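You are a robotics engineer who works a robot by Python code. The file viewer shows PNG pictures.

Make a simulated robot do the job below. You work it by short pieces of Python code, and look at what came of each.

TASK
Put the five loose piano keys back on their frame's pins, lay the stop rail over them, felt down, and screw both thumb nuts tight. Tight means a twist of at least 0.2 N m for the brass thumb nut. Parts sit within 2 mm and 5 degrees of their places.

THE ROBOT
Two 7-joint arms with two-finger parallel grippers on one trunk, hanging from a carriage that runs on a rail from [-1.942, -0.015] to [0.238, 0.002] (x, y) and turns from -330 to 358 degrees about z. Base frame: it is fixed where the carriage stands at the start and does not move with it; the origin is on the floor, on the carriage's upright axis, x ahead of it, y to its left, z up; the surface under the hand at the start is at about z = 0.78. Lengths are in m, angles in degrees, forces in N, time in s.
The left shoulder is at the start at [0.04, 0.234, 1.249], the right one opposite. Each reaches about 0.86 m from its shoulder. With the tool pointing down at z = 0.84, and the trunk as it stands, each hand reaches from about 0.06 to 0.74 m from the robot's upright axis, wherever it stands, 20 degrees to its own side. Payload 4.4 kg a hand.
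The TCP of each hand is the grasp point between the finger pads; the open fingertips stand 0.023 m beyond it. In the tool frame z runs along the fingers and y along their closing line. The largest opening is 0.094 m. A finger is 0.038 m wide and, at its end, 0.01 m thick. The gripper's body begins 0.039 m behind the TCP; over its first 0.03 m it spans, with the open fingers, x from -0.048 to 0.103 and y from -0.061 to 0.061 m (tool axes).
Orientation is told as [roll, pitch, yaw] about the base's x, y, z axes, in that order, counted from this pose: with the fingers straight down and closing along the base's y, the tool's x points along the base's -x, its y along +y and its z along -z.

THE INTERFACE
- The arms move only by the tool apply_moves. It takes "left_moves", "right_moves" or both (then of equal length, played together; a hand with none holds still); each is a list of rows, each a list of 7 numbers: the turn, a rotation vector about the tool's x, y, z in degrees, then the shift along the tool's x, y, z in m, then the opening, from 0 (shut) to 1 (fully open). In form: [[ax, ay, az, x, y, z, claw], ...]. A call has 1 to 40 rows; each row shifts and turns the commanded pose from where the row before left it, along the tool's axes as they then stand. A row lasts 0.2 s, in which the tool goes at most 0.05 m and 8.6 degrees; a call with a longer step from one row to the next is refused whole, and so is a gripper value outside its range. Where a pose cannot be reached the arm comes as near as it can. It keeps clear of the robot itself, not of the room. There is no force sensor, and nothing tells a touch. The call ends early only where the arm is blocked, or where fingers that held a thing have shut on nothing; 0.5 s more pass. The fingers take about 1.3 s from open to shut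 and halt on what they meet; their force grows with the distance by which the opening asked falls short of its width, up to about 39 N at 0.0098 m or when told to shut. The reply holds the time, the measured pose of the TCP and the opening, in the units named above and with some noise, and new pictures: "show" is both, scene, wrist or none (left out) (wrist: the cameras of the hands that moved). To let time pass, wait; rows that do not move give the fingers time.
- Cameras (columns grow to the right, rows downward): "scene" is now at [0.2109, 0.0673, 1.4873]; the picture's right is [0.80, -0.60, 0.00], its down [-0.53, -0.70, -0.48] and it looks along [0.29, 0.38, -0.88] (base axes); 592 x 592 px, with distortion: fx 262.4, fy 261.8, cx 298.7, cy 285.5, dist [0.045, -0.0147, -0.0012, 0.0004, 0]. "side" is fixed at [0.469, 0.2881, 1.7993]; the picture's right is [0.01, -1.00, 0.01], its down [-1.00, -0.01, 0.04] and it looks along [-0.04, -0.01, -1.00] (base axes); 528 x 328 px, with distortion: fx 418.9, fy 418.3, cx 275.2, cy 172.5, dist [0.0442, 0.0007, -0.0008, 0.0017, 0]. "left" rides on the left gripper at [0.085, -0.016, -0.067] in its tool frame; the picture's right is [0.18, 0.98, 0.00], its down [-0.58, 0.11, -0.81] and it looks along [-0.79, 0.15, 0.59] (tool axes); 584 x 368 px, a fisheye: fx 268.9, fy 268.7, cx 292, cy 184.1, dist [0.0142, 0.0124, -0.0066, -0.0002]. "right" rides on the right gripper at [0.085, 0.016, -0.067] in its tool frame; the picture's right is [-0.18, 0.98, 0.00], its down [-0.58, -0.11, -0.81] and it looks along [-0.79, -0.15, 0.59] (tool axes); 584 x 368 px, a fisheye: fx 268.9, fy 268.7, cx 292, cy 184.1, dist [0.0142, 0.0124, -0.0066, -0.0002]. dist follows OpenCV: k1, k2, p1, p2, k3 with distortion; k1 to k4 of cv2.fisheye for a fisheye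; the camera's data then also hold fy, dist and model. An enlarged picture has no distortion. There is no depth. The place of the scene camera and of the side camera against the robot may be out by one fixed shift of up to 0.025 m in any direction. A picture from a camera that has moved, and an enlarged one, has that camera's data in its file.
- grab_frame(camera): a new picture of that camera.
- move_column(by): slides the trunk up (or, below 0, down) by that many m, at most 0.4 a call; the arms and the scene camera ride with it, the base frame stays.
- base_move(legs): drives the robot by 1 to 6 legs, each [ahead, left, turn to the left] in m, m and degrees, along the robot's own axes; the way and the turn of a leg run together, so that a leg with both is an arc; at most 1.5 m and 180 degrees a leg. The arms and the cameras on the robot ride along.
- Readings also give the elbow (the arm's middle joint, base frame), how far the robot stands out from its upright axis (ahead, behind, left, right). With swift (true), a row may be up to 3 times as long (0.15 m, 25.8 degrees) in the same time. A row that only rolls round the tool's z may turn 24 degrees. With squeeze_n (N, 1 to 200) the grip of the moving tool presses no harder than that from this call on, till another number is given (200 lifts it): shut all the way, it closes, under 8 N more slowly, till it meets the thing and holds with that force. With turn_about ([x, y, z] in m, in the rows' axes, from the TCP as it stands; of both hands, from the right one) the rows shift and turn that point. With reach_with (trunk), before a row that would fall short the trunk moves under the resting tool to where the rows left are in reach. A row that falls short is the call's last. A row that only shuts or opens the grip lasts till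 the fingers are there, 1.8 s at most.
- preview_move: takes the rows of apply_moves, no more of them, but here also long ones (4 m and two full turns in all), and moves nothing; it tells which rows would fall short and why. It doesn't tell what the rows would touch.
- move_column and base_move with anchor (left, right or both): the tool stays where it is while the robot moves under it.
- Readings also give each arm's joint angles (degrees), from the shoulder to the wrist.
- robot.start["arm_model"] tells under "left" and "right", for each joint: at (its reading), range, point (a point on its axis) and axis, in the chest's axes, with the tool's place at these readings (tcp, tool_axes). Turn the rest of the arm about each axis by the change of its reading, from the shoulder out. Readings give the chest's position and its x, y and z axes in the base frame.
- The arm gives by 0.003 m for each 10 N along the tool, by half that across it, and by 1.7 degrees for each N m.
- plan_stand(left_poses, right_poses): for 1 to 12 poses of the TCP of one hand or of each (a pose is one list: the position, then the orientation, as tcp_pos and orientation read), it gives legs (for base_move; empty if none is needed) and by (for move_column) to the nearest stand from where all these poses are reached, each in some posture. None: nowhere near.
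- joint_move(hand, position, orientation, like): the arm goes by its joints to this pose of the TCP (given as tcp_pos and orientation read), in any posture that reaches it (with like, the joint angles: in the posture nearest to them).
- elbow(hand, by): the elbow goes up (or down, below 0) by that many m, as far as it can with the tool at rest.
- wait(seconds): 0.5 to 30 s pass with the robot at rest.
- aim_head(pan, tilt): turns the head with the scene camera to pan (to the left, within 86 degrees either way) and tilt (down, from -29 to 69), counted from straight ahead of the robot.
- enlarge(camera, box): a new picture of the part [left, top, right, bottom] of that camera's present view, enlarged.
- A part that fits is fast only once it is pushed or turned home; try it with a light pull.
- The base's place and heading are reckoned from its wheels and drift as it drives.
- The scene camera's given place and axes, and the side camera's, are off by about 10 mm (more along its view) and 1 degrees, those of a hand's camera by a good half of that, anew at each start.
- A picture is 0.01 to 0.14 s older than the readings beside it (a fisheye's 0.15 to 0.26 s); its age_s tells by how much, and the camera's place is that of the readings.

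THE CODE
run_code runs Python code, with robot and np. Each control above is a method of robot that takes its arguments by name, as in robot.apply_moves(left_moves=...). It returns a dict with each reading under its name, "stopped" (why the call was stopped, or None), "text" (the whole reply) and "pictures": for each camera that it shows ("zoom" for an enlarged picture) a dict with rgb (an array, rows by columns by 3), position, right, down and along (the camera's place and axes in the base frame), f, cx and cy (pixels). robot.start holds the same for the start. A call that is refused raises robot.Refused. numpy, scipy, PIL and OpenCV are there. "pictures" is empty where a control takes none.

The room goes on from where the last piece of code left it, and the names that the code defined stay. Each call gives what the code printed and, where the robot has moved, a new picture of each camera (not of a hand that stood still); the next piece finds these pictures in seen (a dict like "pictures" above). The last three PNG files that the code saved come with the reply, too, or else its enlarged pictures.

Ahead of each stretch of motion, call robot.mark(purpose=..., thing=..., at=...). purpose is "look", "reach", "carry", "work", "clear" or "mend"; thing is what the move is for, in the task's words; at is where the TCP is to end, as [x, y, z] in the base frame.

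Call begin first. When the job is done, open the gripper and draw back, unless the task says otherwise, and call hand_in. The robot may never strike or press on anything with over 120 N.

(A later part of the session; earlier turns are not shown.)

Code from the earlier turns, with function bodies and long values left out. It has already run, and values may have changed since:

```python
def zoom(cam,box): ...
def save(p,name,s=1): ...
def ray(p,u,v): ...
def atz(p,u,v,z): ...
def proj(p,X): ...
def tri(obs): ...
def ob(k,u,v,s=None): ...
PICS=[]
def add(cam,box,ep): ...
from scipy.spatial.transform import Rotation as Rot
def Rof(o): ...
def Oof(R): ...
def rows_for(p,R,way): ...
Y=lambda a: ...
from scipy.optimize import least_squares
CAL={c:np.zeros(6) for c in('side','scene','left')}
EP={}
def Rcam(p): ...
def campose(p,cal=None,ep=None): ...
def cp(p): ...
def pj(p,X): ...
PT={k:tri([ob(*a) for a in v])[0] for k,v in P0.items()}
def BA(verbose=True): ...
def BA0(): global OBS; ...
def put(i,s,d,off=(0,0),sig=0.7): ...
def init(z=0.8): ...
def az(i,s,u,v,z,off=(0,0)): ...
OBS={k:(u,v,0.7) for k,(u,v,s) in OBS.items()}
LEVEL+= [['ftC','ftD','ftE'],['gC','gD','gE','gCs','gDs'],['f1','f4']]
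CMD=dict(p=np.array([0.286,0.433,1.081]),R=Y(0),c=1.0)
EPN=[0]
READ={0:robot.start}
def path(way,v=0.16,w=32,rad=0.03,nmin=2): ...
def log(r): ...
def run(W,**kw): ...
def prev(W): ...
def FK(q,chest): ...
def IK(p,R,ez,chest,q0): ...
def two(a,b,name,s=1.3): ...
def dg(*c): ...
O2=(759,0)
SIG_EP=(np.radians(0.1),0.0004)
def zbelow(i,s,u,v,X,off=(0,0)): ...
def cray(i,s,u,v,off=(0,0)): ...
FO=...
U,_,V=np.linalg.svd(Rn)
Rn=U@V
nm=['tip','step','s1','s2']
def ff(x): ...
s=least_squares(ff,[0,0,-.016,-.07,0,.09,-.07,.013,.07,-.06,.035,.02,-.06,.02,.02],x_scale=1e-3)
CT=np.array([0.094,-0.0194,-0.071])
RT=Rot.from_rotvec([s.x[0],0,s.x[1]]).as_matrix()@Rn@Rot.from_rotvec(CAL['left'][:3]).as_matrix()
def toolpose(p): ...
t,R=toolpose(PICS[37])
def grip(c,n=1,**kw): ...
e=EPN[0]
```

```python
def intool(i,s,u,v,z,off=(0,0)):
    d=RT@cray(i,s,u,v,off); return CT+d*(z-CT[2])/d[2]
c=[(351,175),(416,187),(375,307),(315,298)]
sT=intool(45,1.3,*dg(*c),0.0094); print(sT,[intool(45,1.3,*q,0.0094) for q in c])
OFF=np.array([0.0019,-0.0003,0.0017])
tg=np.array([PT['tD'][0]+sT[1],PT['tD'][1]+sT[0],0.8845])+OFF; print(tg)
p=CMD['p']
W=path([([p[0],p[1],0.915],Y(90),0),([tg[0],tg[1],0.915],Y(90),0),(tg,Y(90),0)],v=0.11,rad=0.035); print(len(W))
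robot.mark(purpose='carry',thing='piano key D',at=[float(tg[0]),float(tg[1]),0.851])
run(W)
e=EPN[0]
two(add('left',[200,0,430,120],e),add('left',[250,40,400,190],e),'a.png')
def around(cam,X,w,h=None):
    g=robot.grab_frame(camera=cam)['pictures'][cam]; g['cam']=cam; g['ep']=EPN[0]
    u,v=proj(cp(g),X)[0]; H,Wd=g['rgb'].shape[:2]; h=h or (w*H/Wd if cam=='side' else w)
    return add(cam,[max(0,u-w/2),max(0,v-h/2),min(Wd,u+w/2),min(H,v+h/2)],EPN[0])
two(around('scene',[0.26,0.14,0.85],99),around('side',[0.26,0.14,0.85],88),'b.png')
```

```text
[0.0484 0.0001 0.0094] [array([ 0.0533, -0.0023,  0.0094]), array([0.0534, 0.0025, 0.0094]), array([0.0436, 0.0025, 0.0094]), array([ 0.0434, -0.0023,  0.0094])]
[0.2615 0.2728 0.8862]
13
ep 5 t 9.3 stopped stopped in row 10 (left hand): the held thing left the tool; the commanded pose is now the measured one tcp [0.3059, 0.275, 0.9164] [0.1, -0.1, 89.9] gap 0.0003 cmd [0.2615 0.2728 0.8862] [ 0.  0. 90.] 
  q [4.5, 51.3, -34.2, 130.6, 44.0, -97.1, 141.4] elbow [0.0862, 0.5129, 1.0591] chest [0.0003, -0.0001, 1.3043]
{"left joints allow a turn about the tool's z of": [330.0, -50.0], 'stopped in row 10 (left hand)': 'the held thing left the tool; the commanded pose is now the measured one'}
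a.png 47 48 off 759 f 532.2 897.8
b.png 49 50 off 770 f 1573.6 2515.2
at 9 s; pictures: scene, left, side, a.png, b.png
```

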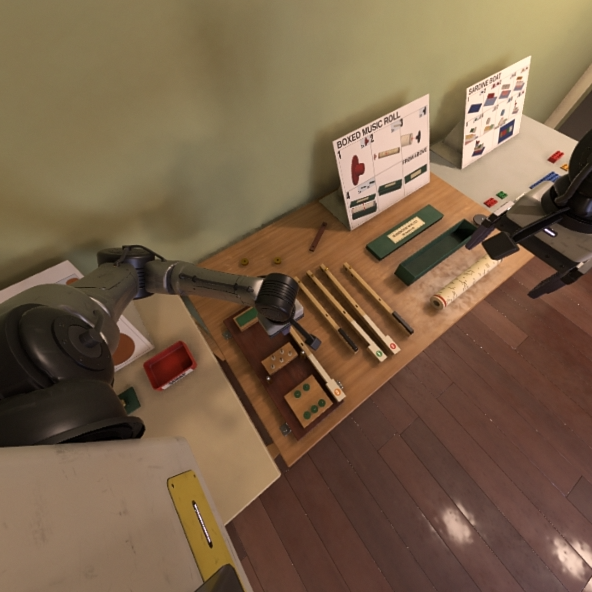

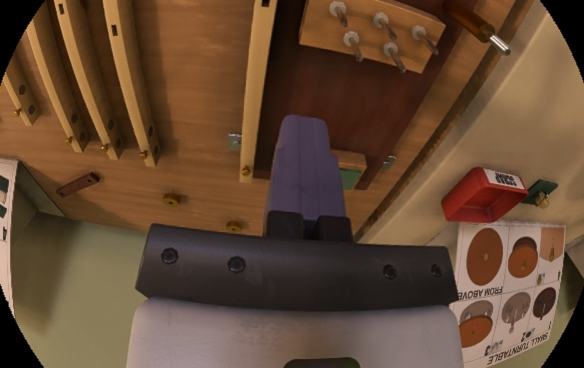

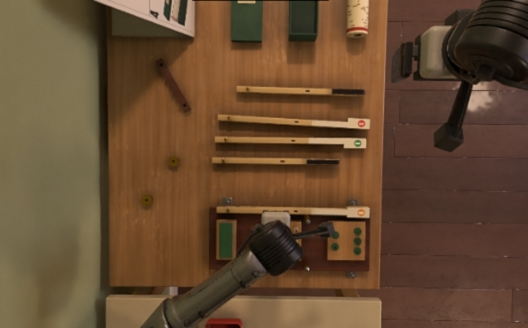

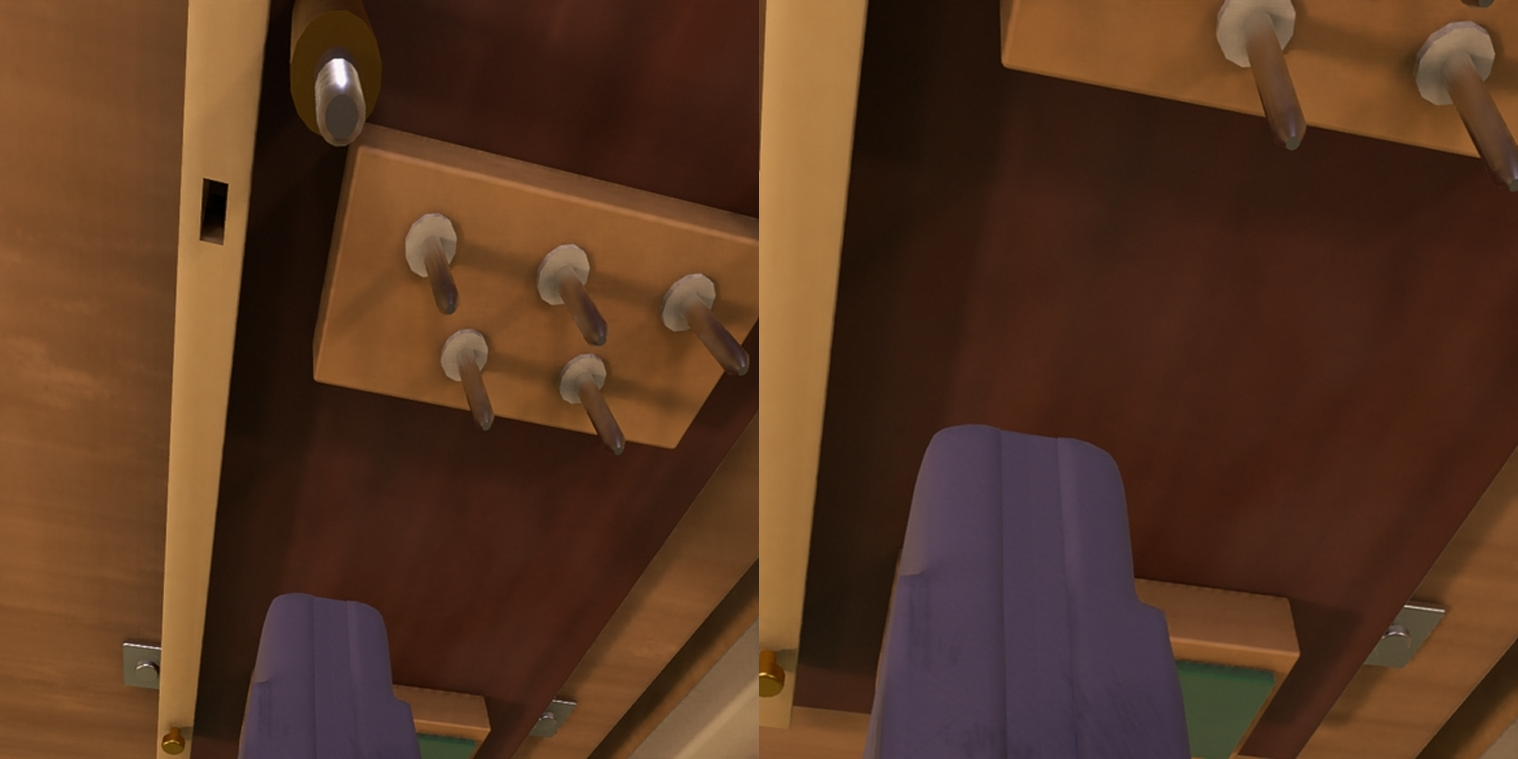

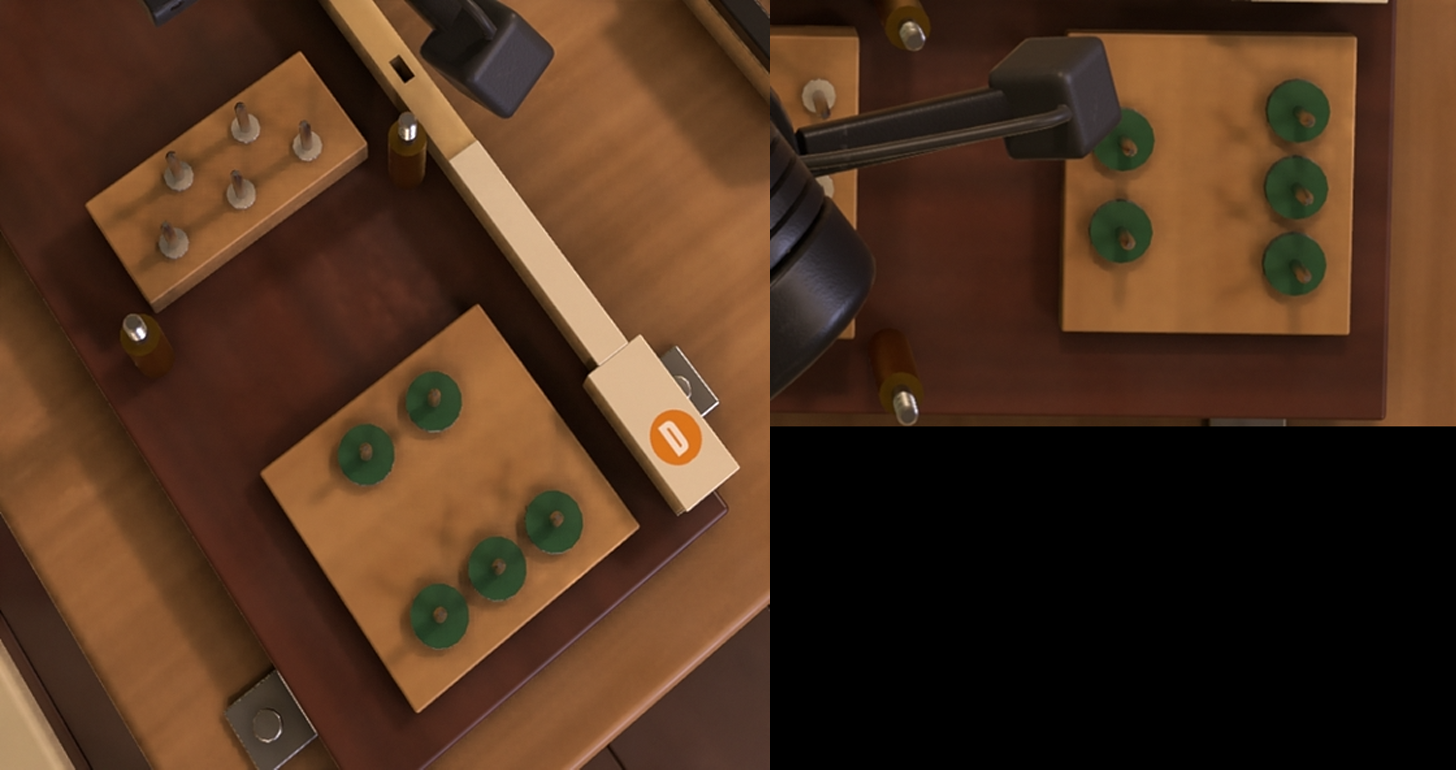

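```python
put(47,1.3,dict(wE=(431,246),wD=(564,277),wC=(689,305),wDs=(464,356),wCs=(583,381),tE=(449,309),tD=(599,340),tC=(740,370),tDs=(486,426),tCs=(618,450),studP=(340,116),slD5=dg((203,178),(228,183),(223,245),(199,240))),sig=1)
put(49,1.3,dict(wE=(307,146),wD=(241,194),wC=(174,243),wDs=(245,128),wCs=(178,176),studP=(407,121),studM=(133,323),gDs=(433,401),gCs=(366,454),gE=(554,521),gD=(497,568),gC=(439,615),slD5=dg((389,63),(401,55),(415,74),(403,83)),f1=(478,305),f4=(261,472)))
import inspect
EPS={('left',3):3,('left',5):3}
def BA(verbose=True):
    cnt={}
    for (k,i) in OBS: cnt.setdefault(k,set()).add((PICS[i]['cam'],PICS[i]['ep'] if PICS[i]['cam']!='side' else 0))
    names=[k for k in PT if len(cnt.get(k,()))>=2]; ni={k:i for i,k in enumerate(names)}
    ob_=[(k,i) for (k,i) in OBS if k in ni]
    cams=list(CAL); eps=sorted({(PICS[i]['cam'],PICS[i]['ep']) for k,i in ob_ if PICS[i]['cam']!='side'})
    groups={}
    for n,(k,i) in enumerate(ob_): groups.setdefault((PICS[i]['cam'],PICS[i]['ep']),[]).append(n)
    pi=np.array([ni[k] for k,i in ob_]); uv=np.array([OBS[o] for o in ob_]); K=np.array([[PICS[i]['f'],PICS[i]['cx'],PICS[i]['cy']] for k,i in ob_])
    x0=np.concatenate([CAL[c] for c in cams]+[EP.get(e,np.zeros(6)) for e in eps]+[PT[k] for k in names])
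    nc=6*len(cams); ne=nc+6*len(eps); se=np.array([EPS.get(e,1) for e in eps])[:,None]*np.repeat(SIG_EP,3)
    pri={'side':[np.radians(1)]*3+[.02]*3,'scene':[np.radians(1)]*3+[.02]*3,'left':[np.radians(.4)]*3+[.006]*3}
    def f(x):
        X=x[ne:].reshape(-1,3); r=np.zeros((len(ob_),2))
        for g,idx in groups.items():
            c=cams.index(g[0]); e=x[nc+6*eps.index(g):][:6] if g in eps else np.zeros(6)
            o,R=campose(PICS[ob_[idx[0]][1]],x[6*c:6*c+6],e); C=(X[pi[idx]]-o)@R
            r[idx]=(K[idx,:1]*C[:,:2]/C[:,2:]+K[idx,1:]-uv[idx,:2])/uv[idx,2:]
        n=np.linalg.norm(r,axis=1,keepdims=True)+1e-9; f.raw=r*uv[:,2:]
        r=r*np.sqrt(8*(np.sqrt(1+n**2/4)-1))/n
        out=[r.ravel()]+[x[6*i:6*i+6]/pri[c] for i,c in enumerate(cams)]
        out.append((x[nc:ne].reshape(-1,6)/se).ravel())
        for L in LEVEL:
            z=X[[ni[k] for k in L if k in ni],2]
            if len(z): out.append((z-z.mean())/.0001)
        return np.concatenate(out)
    s=least_squares(f,x0,x_scale=1e-3,max_nfev=80); x=s.x; f(x)
    for i,c in enumerate(cams):
        CAL[c]=x[6*i:6*i+6].copy(); print(c,np.degrees(CAL[c][:3]).round(2),(CAL[c][3:]*1e3).round(1))
    for i,e in enumerate(eps):
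        EP[e]=x[nc+6*i:nc+6*i+6].copy()
        if verbose: print(e,np.degrees(EP[e][:3]).round(2),(EP[e][3:]*1e3).round(2),'n',len(groups[e]),'med px',np.median(np.linalg.norm(f.raw[groups[e]],axis=1)).round(2))
    for i,k in enumerate(names): PT[k]=x[ne+3*i:ne+3*i+3].copy()
    e=np.linalg.norm(f.raw,axis=1); print('n',len(e),'median px',np.median(e).round(2),'worst',[(ob_[i],float(e[i].round(1))) for i in np.argsort(-e/uv[:,2])[:8]])
    return dict(zip(ob_,f.raw))
def init(z=0.8):
    for k in {k for k,i in OBS}:
        if k in PT: continue
        o=[(cp(PICS[i]),*OBS[(kk,i)][:2]) for kk,i in OBS if kk==k]
        if len({(p['cam'],p['ep']) for p,_,_ in o})>1: PT[k]=tri(o)[0]
init(); res=BA()
for k in('slD5','slE','tD','ftD','wD','studP','b1'): print(k,PT[k])
r=READ[5]; p=PICS[47]
print(p['position']-Rcam(p)@Rn.T@[.085,-.016,-.067],Oof(Rcam(p)@Rn.T).round(2),FK(r['left_joint angles'],np.array(r['chest position']))[0],toolpose(p)[0],Oof(toolpose(p)[1]))
e=5
two(add('side',[205,185,293,240],e),add('side',[288,185,376,240],e),'a.png',1.45)
two(add('left',[215,110,305,200],e),add('left',[230,0,300,70],e),'b.png')
```

```text
side [-0.21 -0.2  -0.57] [7.2 2.1 9. ]
scene [-0.47 -0.99 -0.76] [ 0.3  1.6 -0.9]
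left [ 0.03 -0.4  -0.14] [-1.2 -4.3 -7.4]
('left', 0) [ 0.07 -0.02  0.06] [-0.03  0.01 -0.01] n 48 med px 0.35
('left', 2) [-0.06 -0.1  -0.06] [ 0.03 -0.05 -0.06] n 25 med px 0.6
('left', 3) [ 0.09  0.09 -0.01] [0.85 0.03 0.97] n 11 med px 0.26
('left', 5) [ 0.24 -0.01 -0.07] [-0.91  0.3  -0.28] n 12 med px 0.65
('scene', 0) [-0.01 -0.    0.03] [-0.04 -0.03  0.07] n 50 med px 0.35
('scene', 5) [ 0.01  0.01 -0.02] [ 0.04  0.03 -0.07] n 15 med px 0.31
n 198 median px 0.35 worst [(('b2', 0), 1.7), (('kCm', 8), 1.6), (('ivD1', 31), 2.3), (('ivD1', 8), 1.4), (('ftC', 21), 1.1), (('f1', 31), 4.9), (('ftC', 0), 1.1), (('b3', 0), 1.1)]
slD5 [0.3314 0.2273 0.8204]
slE [0.4965 0.2365 0.8008]
tD [0.2604 0.2251 0.8489]
ftD [0.2608 0.0796 0.8251]
wD [0.2602 0.2252 0.8191]
studP [0.3144 0.2014 0.8699]
b1 [0.3057 0.255  0.8165]
[0.3052 0.2746 0.9171] [-0.06  0.14 90.04] [0.3056 0.2746 0.9149] [0.3036 0.2761 0.9141] [ 0.0352 -0.0864 89.9775]
a.png 51 52 off 766 f 2499.8 2499.8
b.png 53 54 off 759 f 1661.2 1562.1
at 9 s; pictures: a.png, b.png
```

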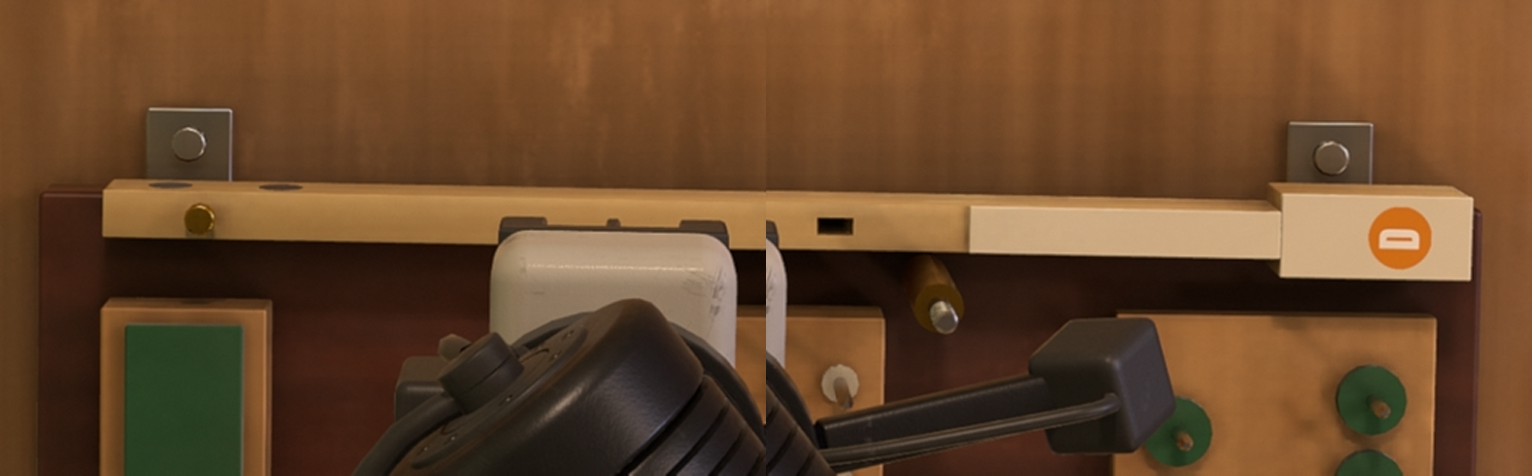

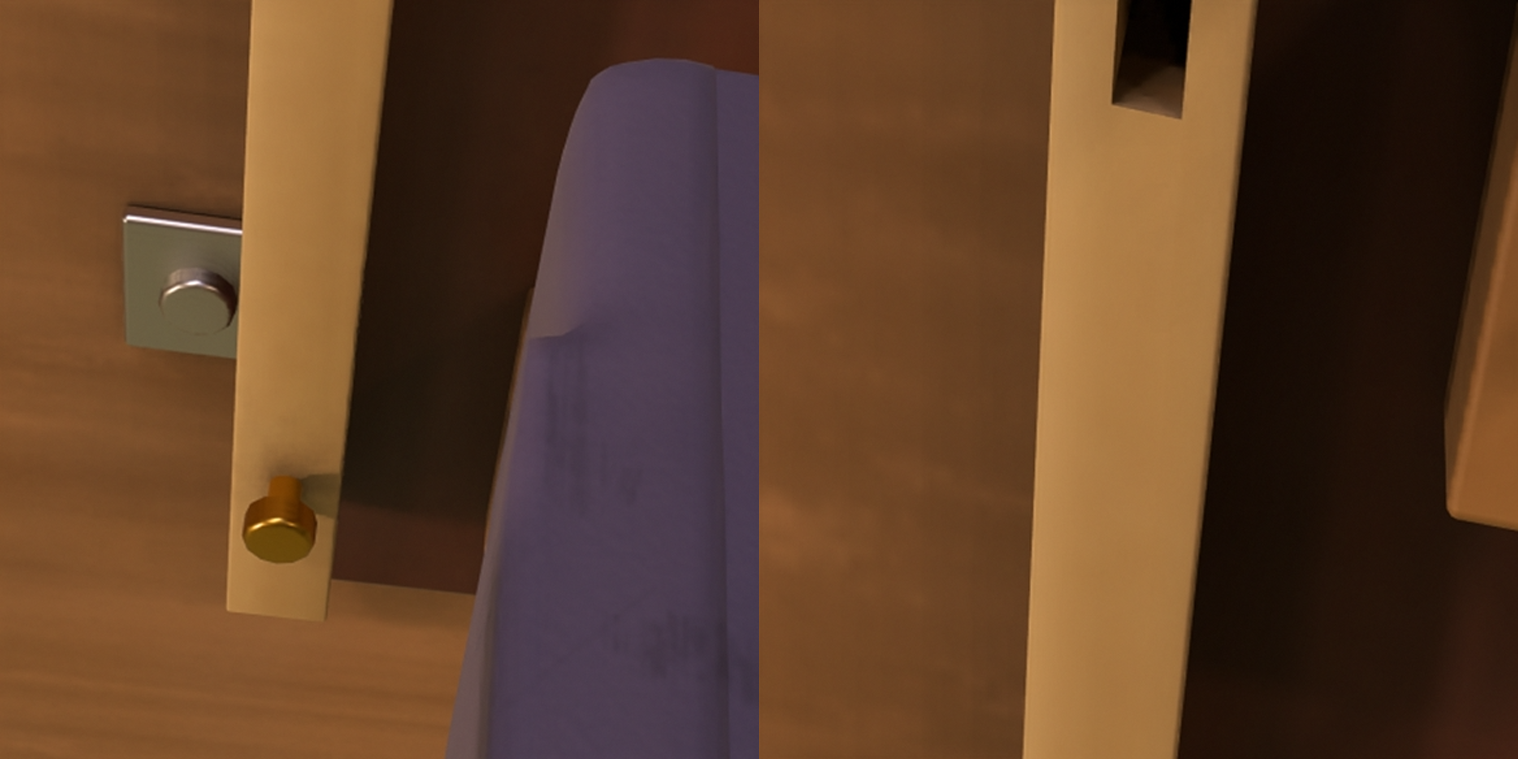

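```python
zt=PT['slD5'][2]
bk=(az(51,1.45,104,191,zt)+az(51,1.45,104,237,zt))/2; fr=(az(52,1.45,1473,197,zt,(766,0))+az(52,1.45,1470,281,zt,(766,0)))/2
bk2=(az(53,1.3,227,610,zt)+az(53,1.3,326,620,zt))/2
yw=np.degrees(np.arctan2(*(bk-fr)[1::-1])); print(bk,bk2,fr,yw,az(52,1.45,835,226,zt,(766,0)))
CMD.update(p=np.array([0.3058,0.2749,0.9157]),R=Rof([0.1,-0.05,89.95]),c=0.0)
OFF=np.array([0.0015,-0.0008,0.0008])
d=(bk-fr)/np.linalg.norm(bk-fr)
g=PT['slD5']+d*0.049+[0,0,0.005]+OFF; print(g)
W=path([([g[0],g[1],0.875],Y(yw),.28),(g,Y(yw),.28)],v=0.07,rad=0.02); W.append(W[-1]); print(len(W))
robot.mark(purpose='mend',thing='piano key D',at=g.tolist())
run(W)
e=EPN[0]
two(add('left',[250,40,400,190],e),add('left',[330,0,520,150],e),'a.png')
```

```text
[0.3314 0.4108 0.8204] [0.3316 0.4098 0.8204] [0.3306 0.056  0.8204] 89.86765863568122 [0.3312 0.2275 0.8204]
[0.333  0.2755 0.8262]
10
ep 6 t 11.5 stopped None tcp [0.3322, 0.2753, 0.8262] [0.3, -0.1, 90.2] gap 0.0267 cmd [0.333  0.2755 0.8262] [ 0.    0.   89.87] 
  q [4.6, 45.0, -38.2, 114.3, 37.4, -87.3, 133.7] elbow [0.0836, 0.4877, 1.0274] chest [0.0001, -0.0001, 1.3043]
{"left joints allow a turn about the tool's z of": [350.0, -100.0]}
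a.png 55 56 off 759 f 897.8 461.0
at 12 s; pictures: scene, left, side, a.png
```

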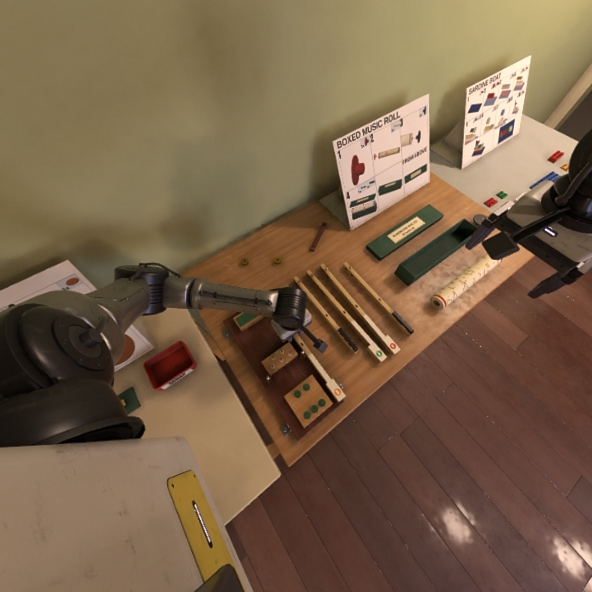

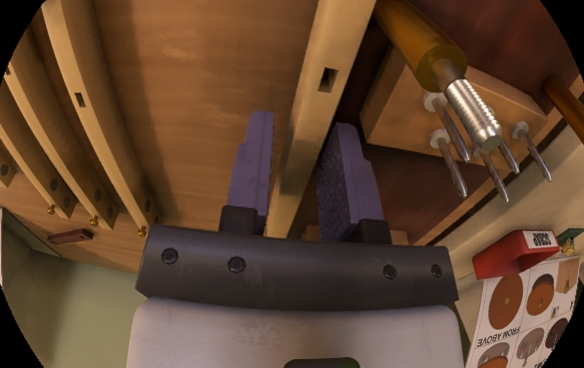

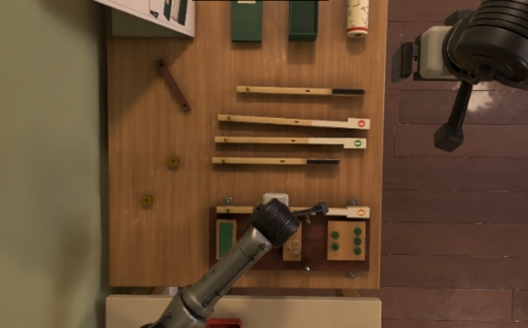

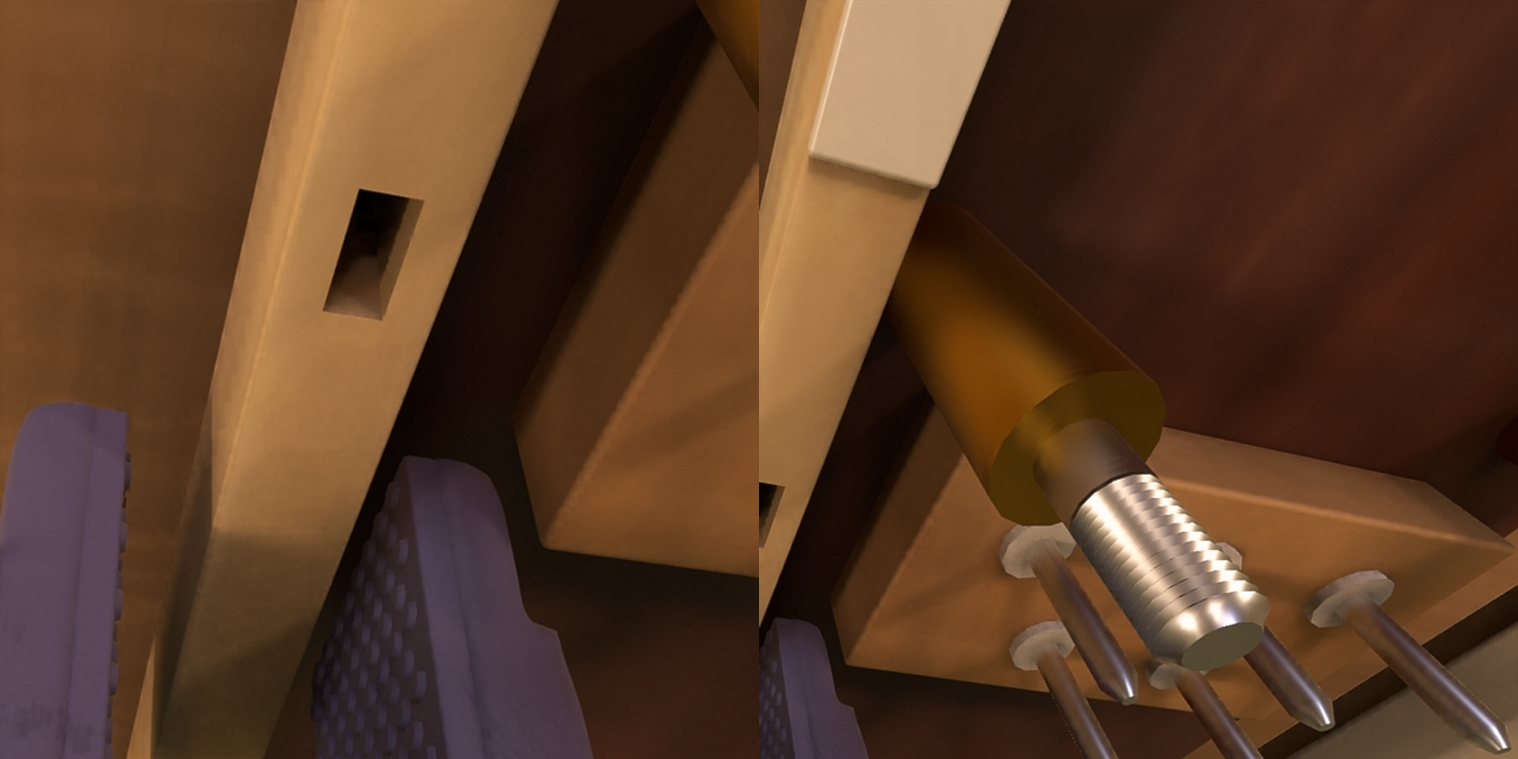

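```python
put(55,1.3,dict(slD5=dg((359,188),(424,200),(383,320),(323,311))))
put(56,1.3,dict(studP=(1222,647),tE=(1129,701),tD=(1326,727),tC=(1501,751)),off=O2,sig=1)
print(intool(55,1.3,*dg((359,188),(424,200),(383,320),(323,311)),0.005))
grip(0.0,2)
a=add('left',[250,40,400,190],EPN[0])
W=path([(CMD['p']+[0,0,0.02],CMD['R'],0)],v=0.05); W+=[W[-1]]*2
robot.mark(purpose='mend',thing='piano key D',at=W[-1][0].tolist())
run(W)
b=add('left',[250,40,400,190],EPN[0]); two(a,b,'a.png')
two(around('scene',[0.30,0.14,0.83],99),add('left',[330,0,520,150],EPN[0]),'b.png')
```

```text
[ 0.0501 -0.0001  0.005 ]
ep 7 t 12.7 stopped None tcp [0.3322, 0.2751, 0.8264] [-0.1, 0.3, 90.2] gap 0.0118 cmd [0.333  0.2755 0.8262] [ 0.    0.   89.87] 
  q [4.3, 45.1, -38.0, 114.5, 37.3, -86.8, 133.7] elbow [0.0869, 0.488, 1.0319] chest [0.0001, -0.0001, 1.3043]
{"left joints allow a turn about the tool's z of": [350.0, -100.0]}
ep 8 t 14.0 stopped None tcp [0.3326, 0.2761, 0.8451] [-0.1, 0.3, 90.2] gap 0.0118 cmd [0.333  0.2755 0.8462] [ 0.    0.   89.87] 
  q [4.7, 46.1, -36.9, 117.5, 38.7, -89.3, 134.6] elbow [0.0875, 0.4922, 1.0326] chest [0.0001, -0.0001, 1.3043]
{"left joints allow a turn about the tool's z of": [350.0, -100.0]}
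a.png 57 58 off 759 f 897.8 897.8
b.png 59 60 off 770 f 1572.3 461.0
at 14 s; pictures: scene, left, side, a.png, b.png
```

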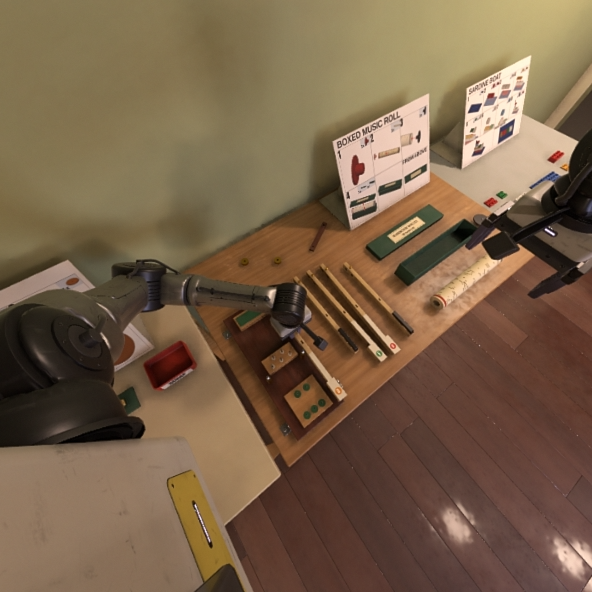

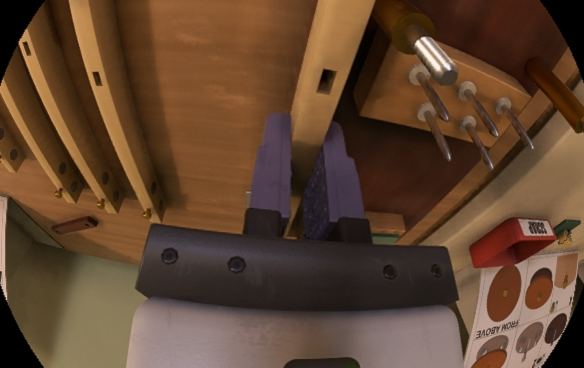

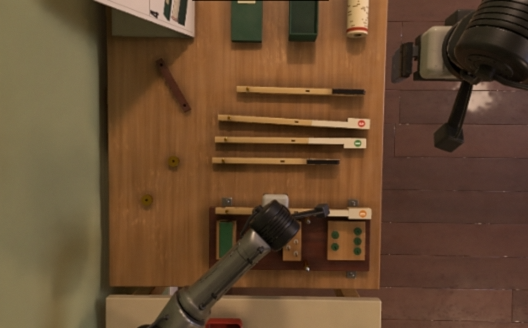

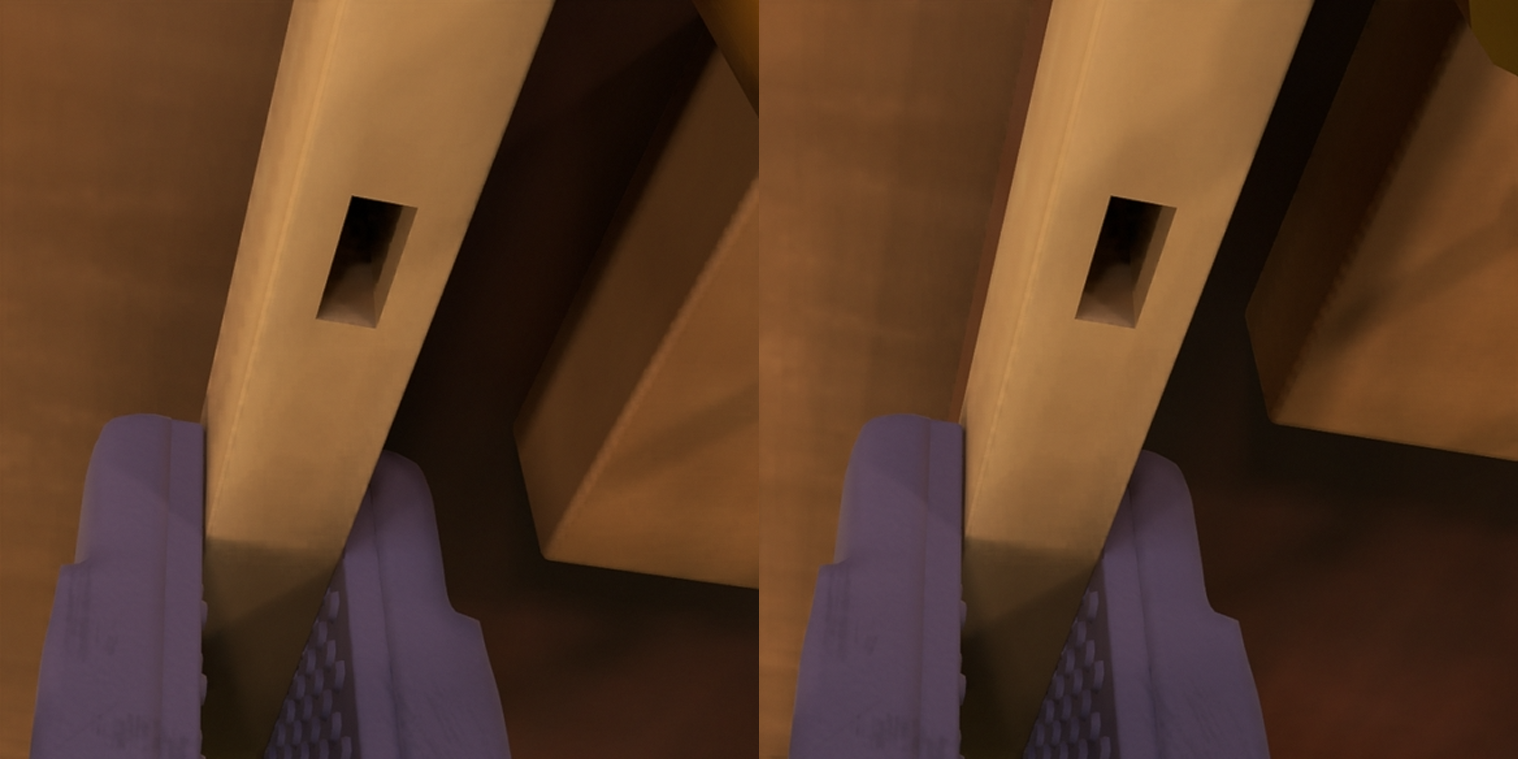

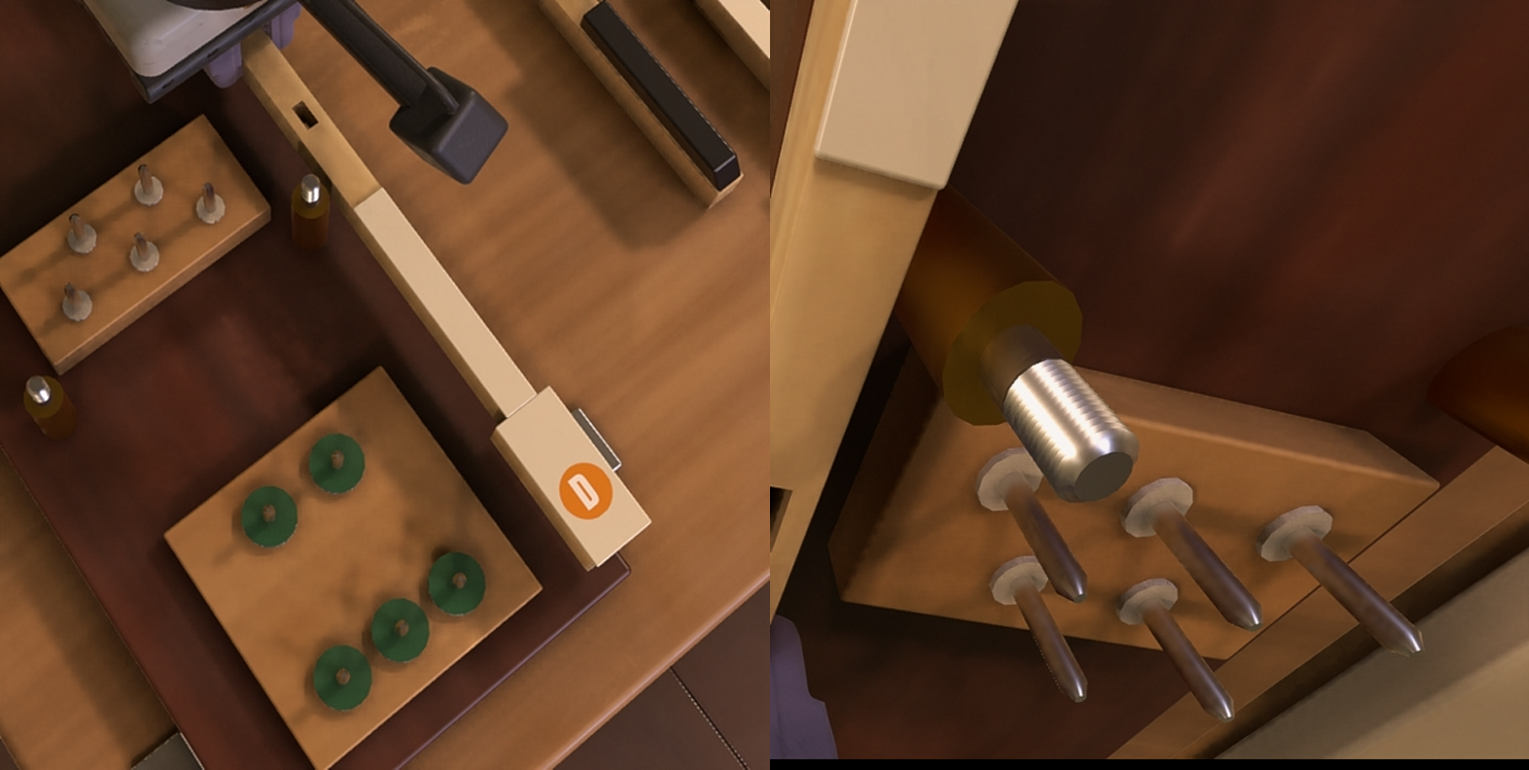

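```python
put(60,1.3,dict(studP=(1104,476),tE=(1078,598),tD=(1254,626),tC=(1414,651),tDs=(1080,699),tCs=(1228,718)),off=(770,0),sig=1)
c=[(352,195),(418,208),(376,328),(316,319)]
sT=intool(57,1.3,*dg(*c),0.005); print(sT)
tg=np.array([PT['tD'][0]+sT[1],PT['tD'][1]+sT[0],0.879])+OFF; print(tg)
p=CMD['p']
W=path([([p[0],p[1],0.91],Y(89.9),0),([tg[0],tg[1],0.91],Y(90.05),0),(tg,Y(90.05),0)],v=0.07,rad=0.018); W+=[W[-1]]*2; print(len(W))
robot.mark(purpose='carry',thing='piano key D',at=[float(tg[0]),float(tg[1]),0.846])
run(W)
e=EPN[0]
two(add('left',[200,20,460,160],e),add('left',[250,40,400,190],e),'a.png')
two(around('scene',[0.26,0.14,0.85],99),around('side',[0.26,0.14,0.85],88),'b.png')
```

```text
[ 0.0494 -0.0004  0.005 ]
[0.2615 0.2737 0.8798]
15
ep 9 t 17.1 stopped None tcp [0.2605, 0.2738, 0.8796] [-0.1, 0.3, 90.2] gap 0.0118 cmd [0.2615 0.2737 0.8798] [ 0.    0.   90.05] 
  q [-4.3, 52.6, -35.3, 131.8, 37.2, -90.6, 142.4] elbow [0.0476, 0.5211, 1.0627] chest [0.0001, -0.0001, 1.3042]
{"left joints allow a turn about the tool's z of": [340.0, -100.0]}
a.png 61 62 off 759 f 471.3 897.8
b.png 63 64 off 770 f 1573.6 2511.3
at 17 s; pictures: scene, left, side, a.png, b.png
```

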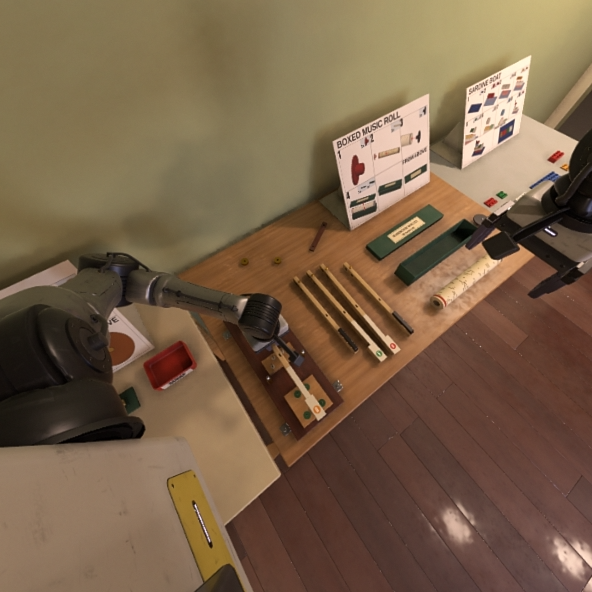

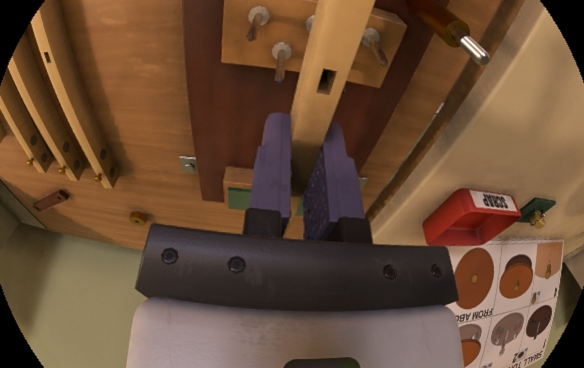

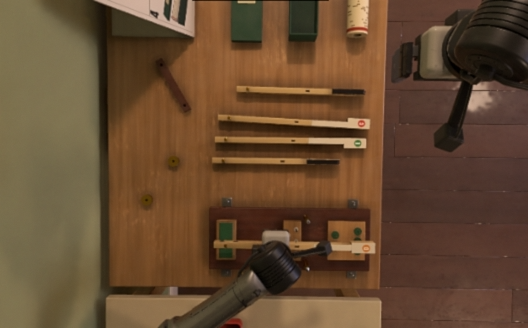

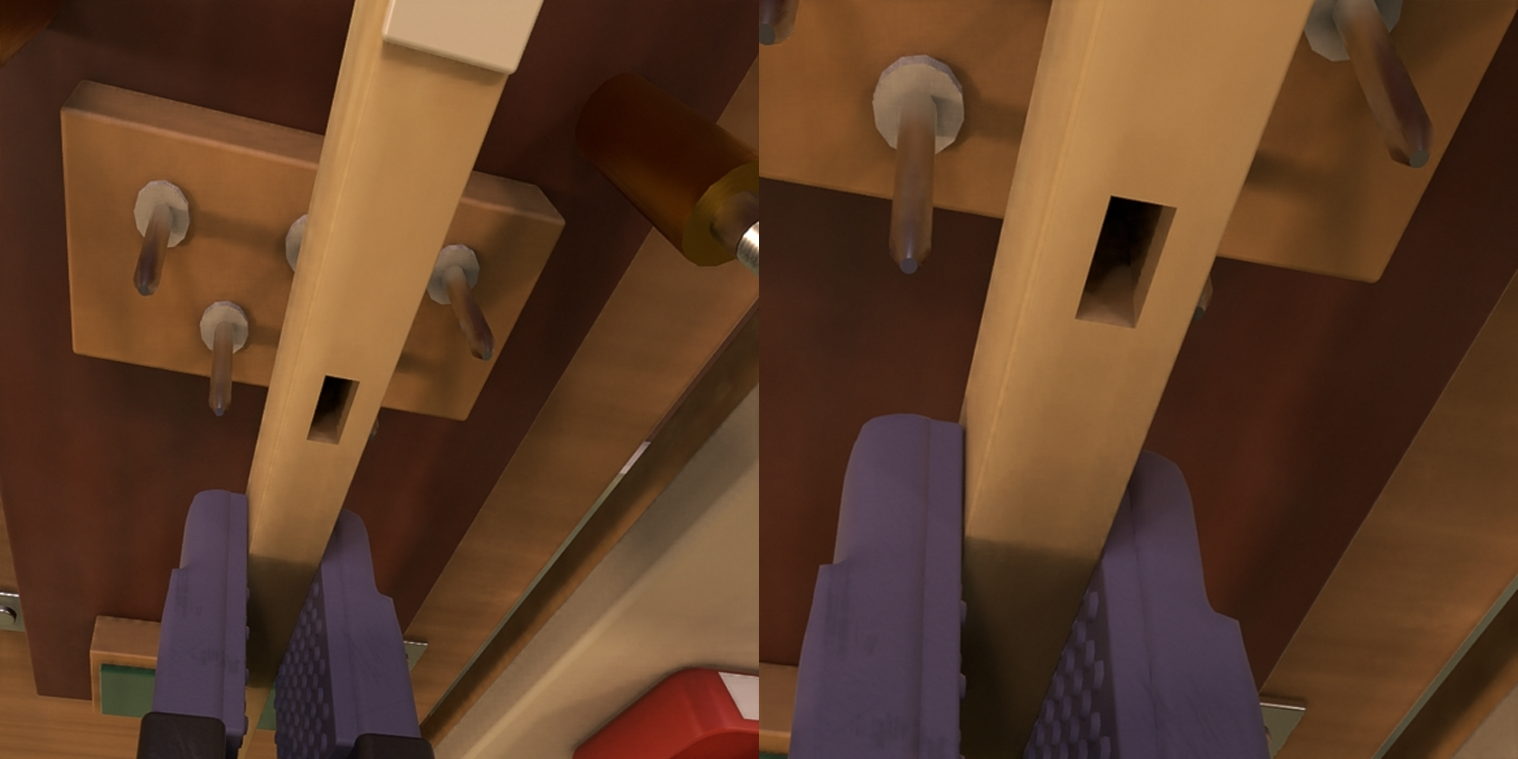

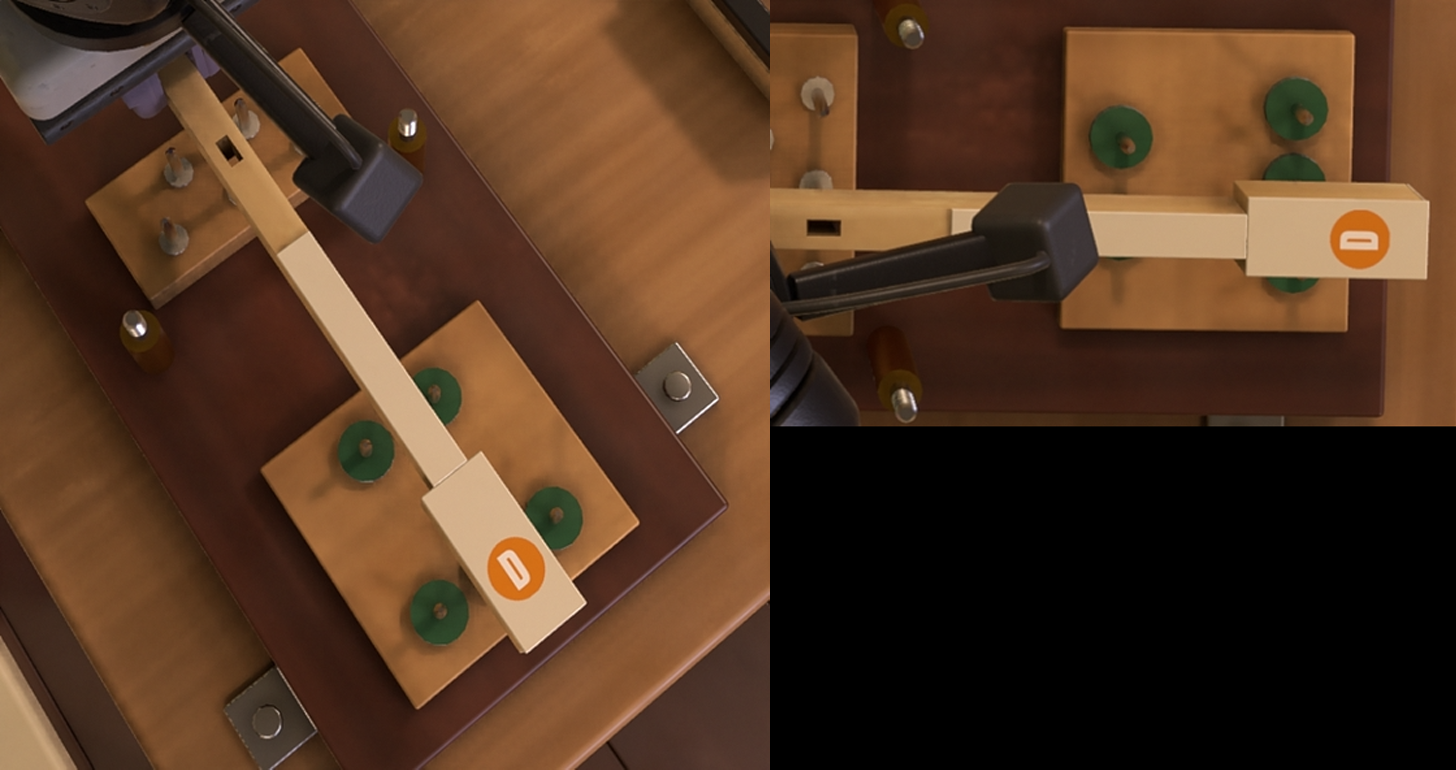

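```python
O3=(770,0)
put(61,1.3,dict(tE=(145,290),tDs=(219,412),tC=(487,355),wE=(161,216),wDs=(224,328)),sig=.8)
put(62,1.3,dict(tE=(767,37),tDs=(909,265),tC=(1418,159),wDs=(919,109),s9=dg((1111,195),(1177,208),(1135,328),(1075,319))),off=O2)
put(63,1.3,dict(wC=(174,239),wCs=(178,172),studP=(407,117),studM=(133,319),gCs=(366,450),gC=(439,611),f1=(478,301),f4=(261,468),s9=dg((216,143),(229,135),(243,156),(231,165)),h9=(516.5,568.5),hp9=(586,602),hm9=(527,651)))
put(64,1.3,dict(wE=(817,93),gDs=(1121,137),gE=(1296,109),s9=dg((806,220),(841,220),(841,236),(806,236)),h9=(1360,239),hp9=(1428,200),hm9=(1427,279)),off=O3)
init(); res=BA()
for k in('s9','tD','wD','h9','hp9','hm9','ftD','gD'): print(k,PT[k])
print(toolpose(PICS[62])[0],Oof(toolpose(PICS[62])[1]))
```

```text
side [-0.35 -0.24 -0.5 ] [ 8.4 -0.5  6.5]
scene [-0.45 -0.91 -0.72] [-0.6  3.  -2.7]
left [-0.02 -0.44 -0.06] [-0.8 -5.7 -7.8]
('left', 0) [ 0.03 -0.02  0.06] [-0.03  0.02  0.17] n 48 med px 0.37
('left', 2) [-0.1  -0.15 -0.06] [ 0.04  0.14 -0.57] n 25 med px 0.64
('left', 3) [ 0.05  0.04 -0.01] [0.81 0.23 0.12] n 11 med px 0.26
('left', 5) [ 0.07 -0.04 -0.15] [-1.41  0.8  -0.66] n 12 med px 0.57
('left', 6) [ 0.06 -0.01  0.  ] [-0.14 -0.14  0.83] n 5 med px 0.36
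('left', 8) [-0.01  0.08  0.02] [ 0.28 -0.22  0.11] n 6 med px 0.77
('left', 9) [ 0.03  0.03 -0.03] [-0.08  0.09 -0.48] n 10 med px 0.62
('scene', 0) [-0.01 -0.01  0.03] [-0.04 -0.05  0.13] n 50 med px 0.35
('scene', 5) [ 0.01  0.01 -0.02] [ 0.04  0.04 -0.08] n 15 med px 0.32
('scene', 9) [-0. -0.  0.] [ 0.    0.01 -0.05] n 12 med px 0.31
n 238 median px 0.37 worst [(('s9', 64), 1.8), (('kCm', 8), 1.6), (('ivD1', 31), 2.3), (('b2', 0), 1.6), (('ivD1', 8), 1.4), (('studP', 31), 1.9), (('wE', 61), 1.5), (('tE', 1), 1.3)]
s9 [0.2595 0.2251 0.8712]
tD [0.2595 0.2245 0.847 ]
wD [0.2593 0.2245 0.817 ]
h9 [0.2589 0.0725 0.8744]
hp9 [0.27   0.0533 0.8733]
hm9 [0.2479 0.0535 0.8756]
ftD [0.2597 0.0783 0.823 ]
gD [0.2599 0.0781 0.8071]
[0.2596 0.2737 0.8773] [ 0.0958  0.329  89.9152]
at 17 s; pictures: none, as the robot has not moved
```

```python
put(5,1.7,dict(bf1=(915,446),bf2=(846,434))); put(61,1.3,dict(bf1=(102,714),bf2=(100,669)),sig=1.5); init(); print(PT['bf1'],PT['bf2'])
p=CMD['p']+[-0.0002,-0.0006,0]
W=path([(p+[0,0,-0.002],Y(90.35),0),(p+[0,0,-0.023],Y(90.35),0)],v=0.018,rad=0.001); W+=[W[-1]]; print(len(W))
run(W)
e=EPN[0]
two(add('left',[200,20,460,160],e),add('left',[250,40,400,190],e),'a.png')
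two(around('scene',[0.26,0.14,0.85],99),around('side',[0.26,0.14,0.85],88),'b.png')
```

```text
[0.3002 0.4052 0.8171] [0.3011 0.3737 0.8164]
9
ep 10 t 19.1 stopped None tcp [0.2601, 0.274, 0.8559] [-0.2, 0.3, 90.6] gap 0.0118 cmd [0.2613 0.2731 0.8568] [ 0.    0.   90.35] 
  q [-4.7, 51.7, -37.2, 128.5, 35.1, -87.5, 142.1] elbow [0.047, 0.5153, 1.0547] chest [0.0001, -0.0001, 1.3041]
{"left joints allow a turn about the tool's z of": [360.0, -100.0]}
a.png 65 66 off 759 f 471.3 897.8
b.png 67 68 off 770 f 1573.6 2515.2
at 19 s; pictures: scene, left, side, a.png, b.png
```

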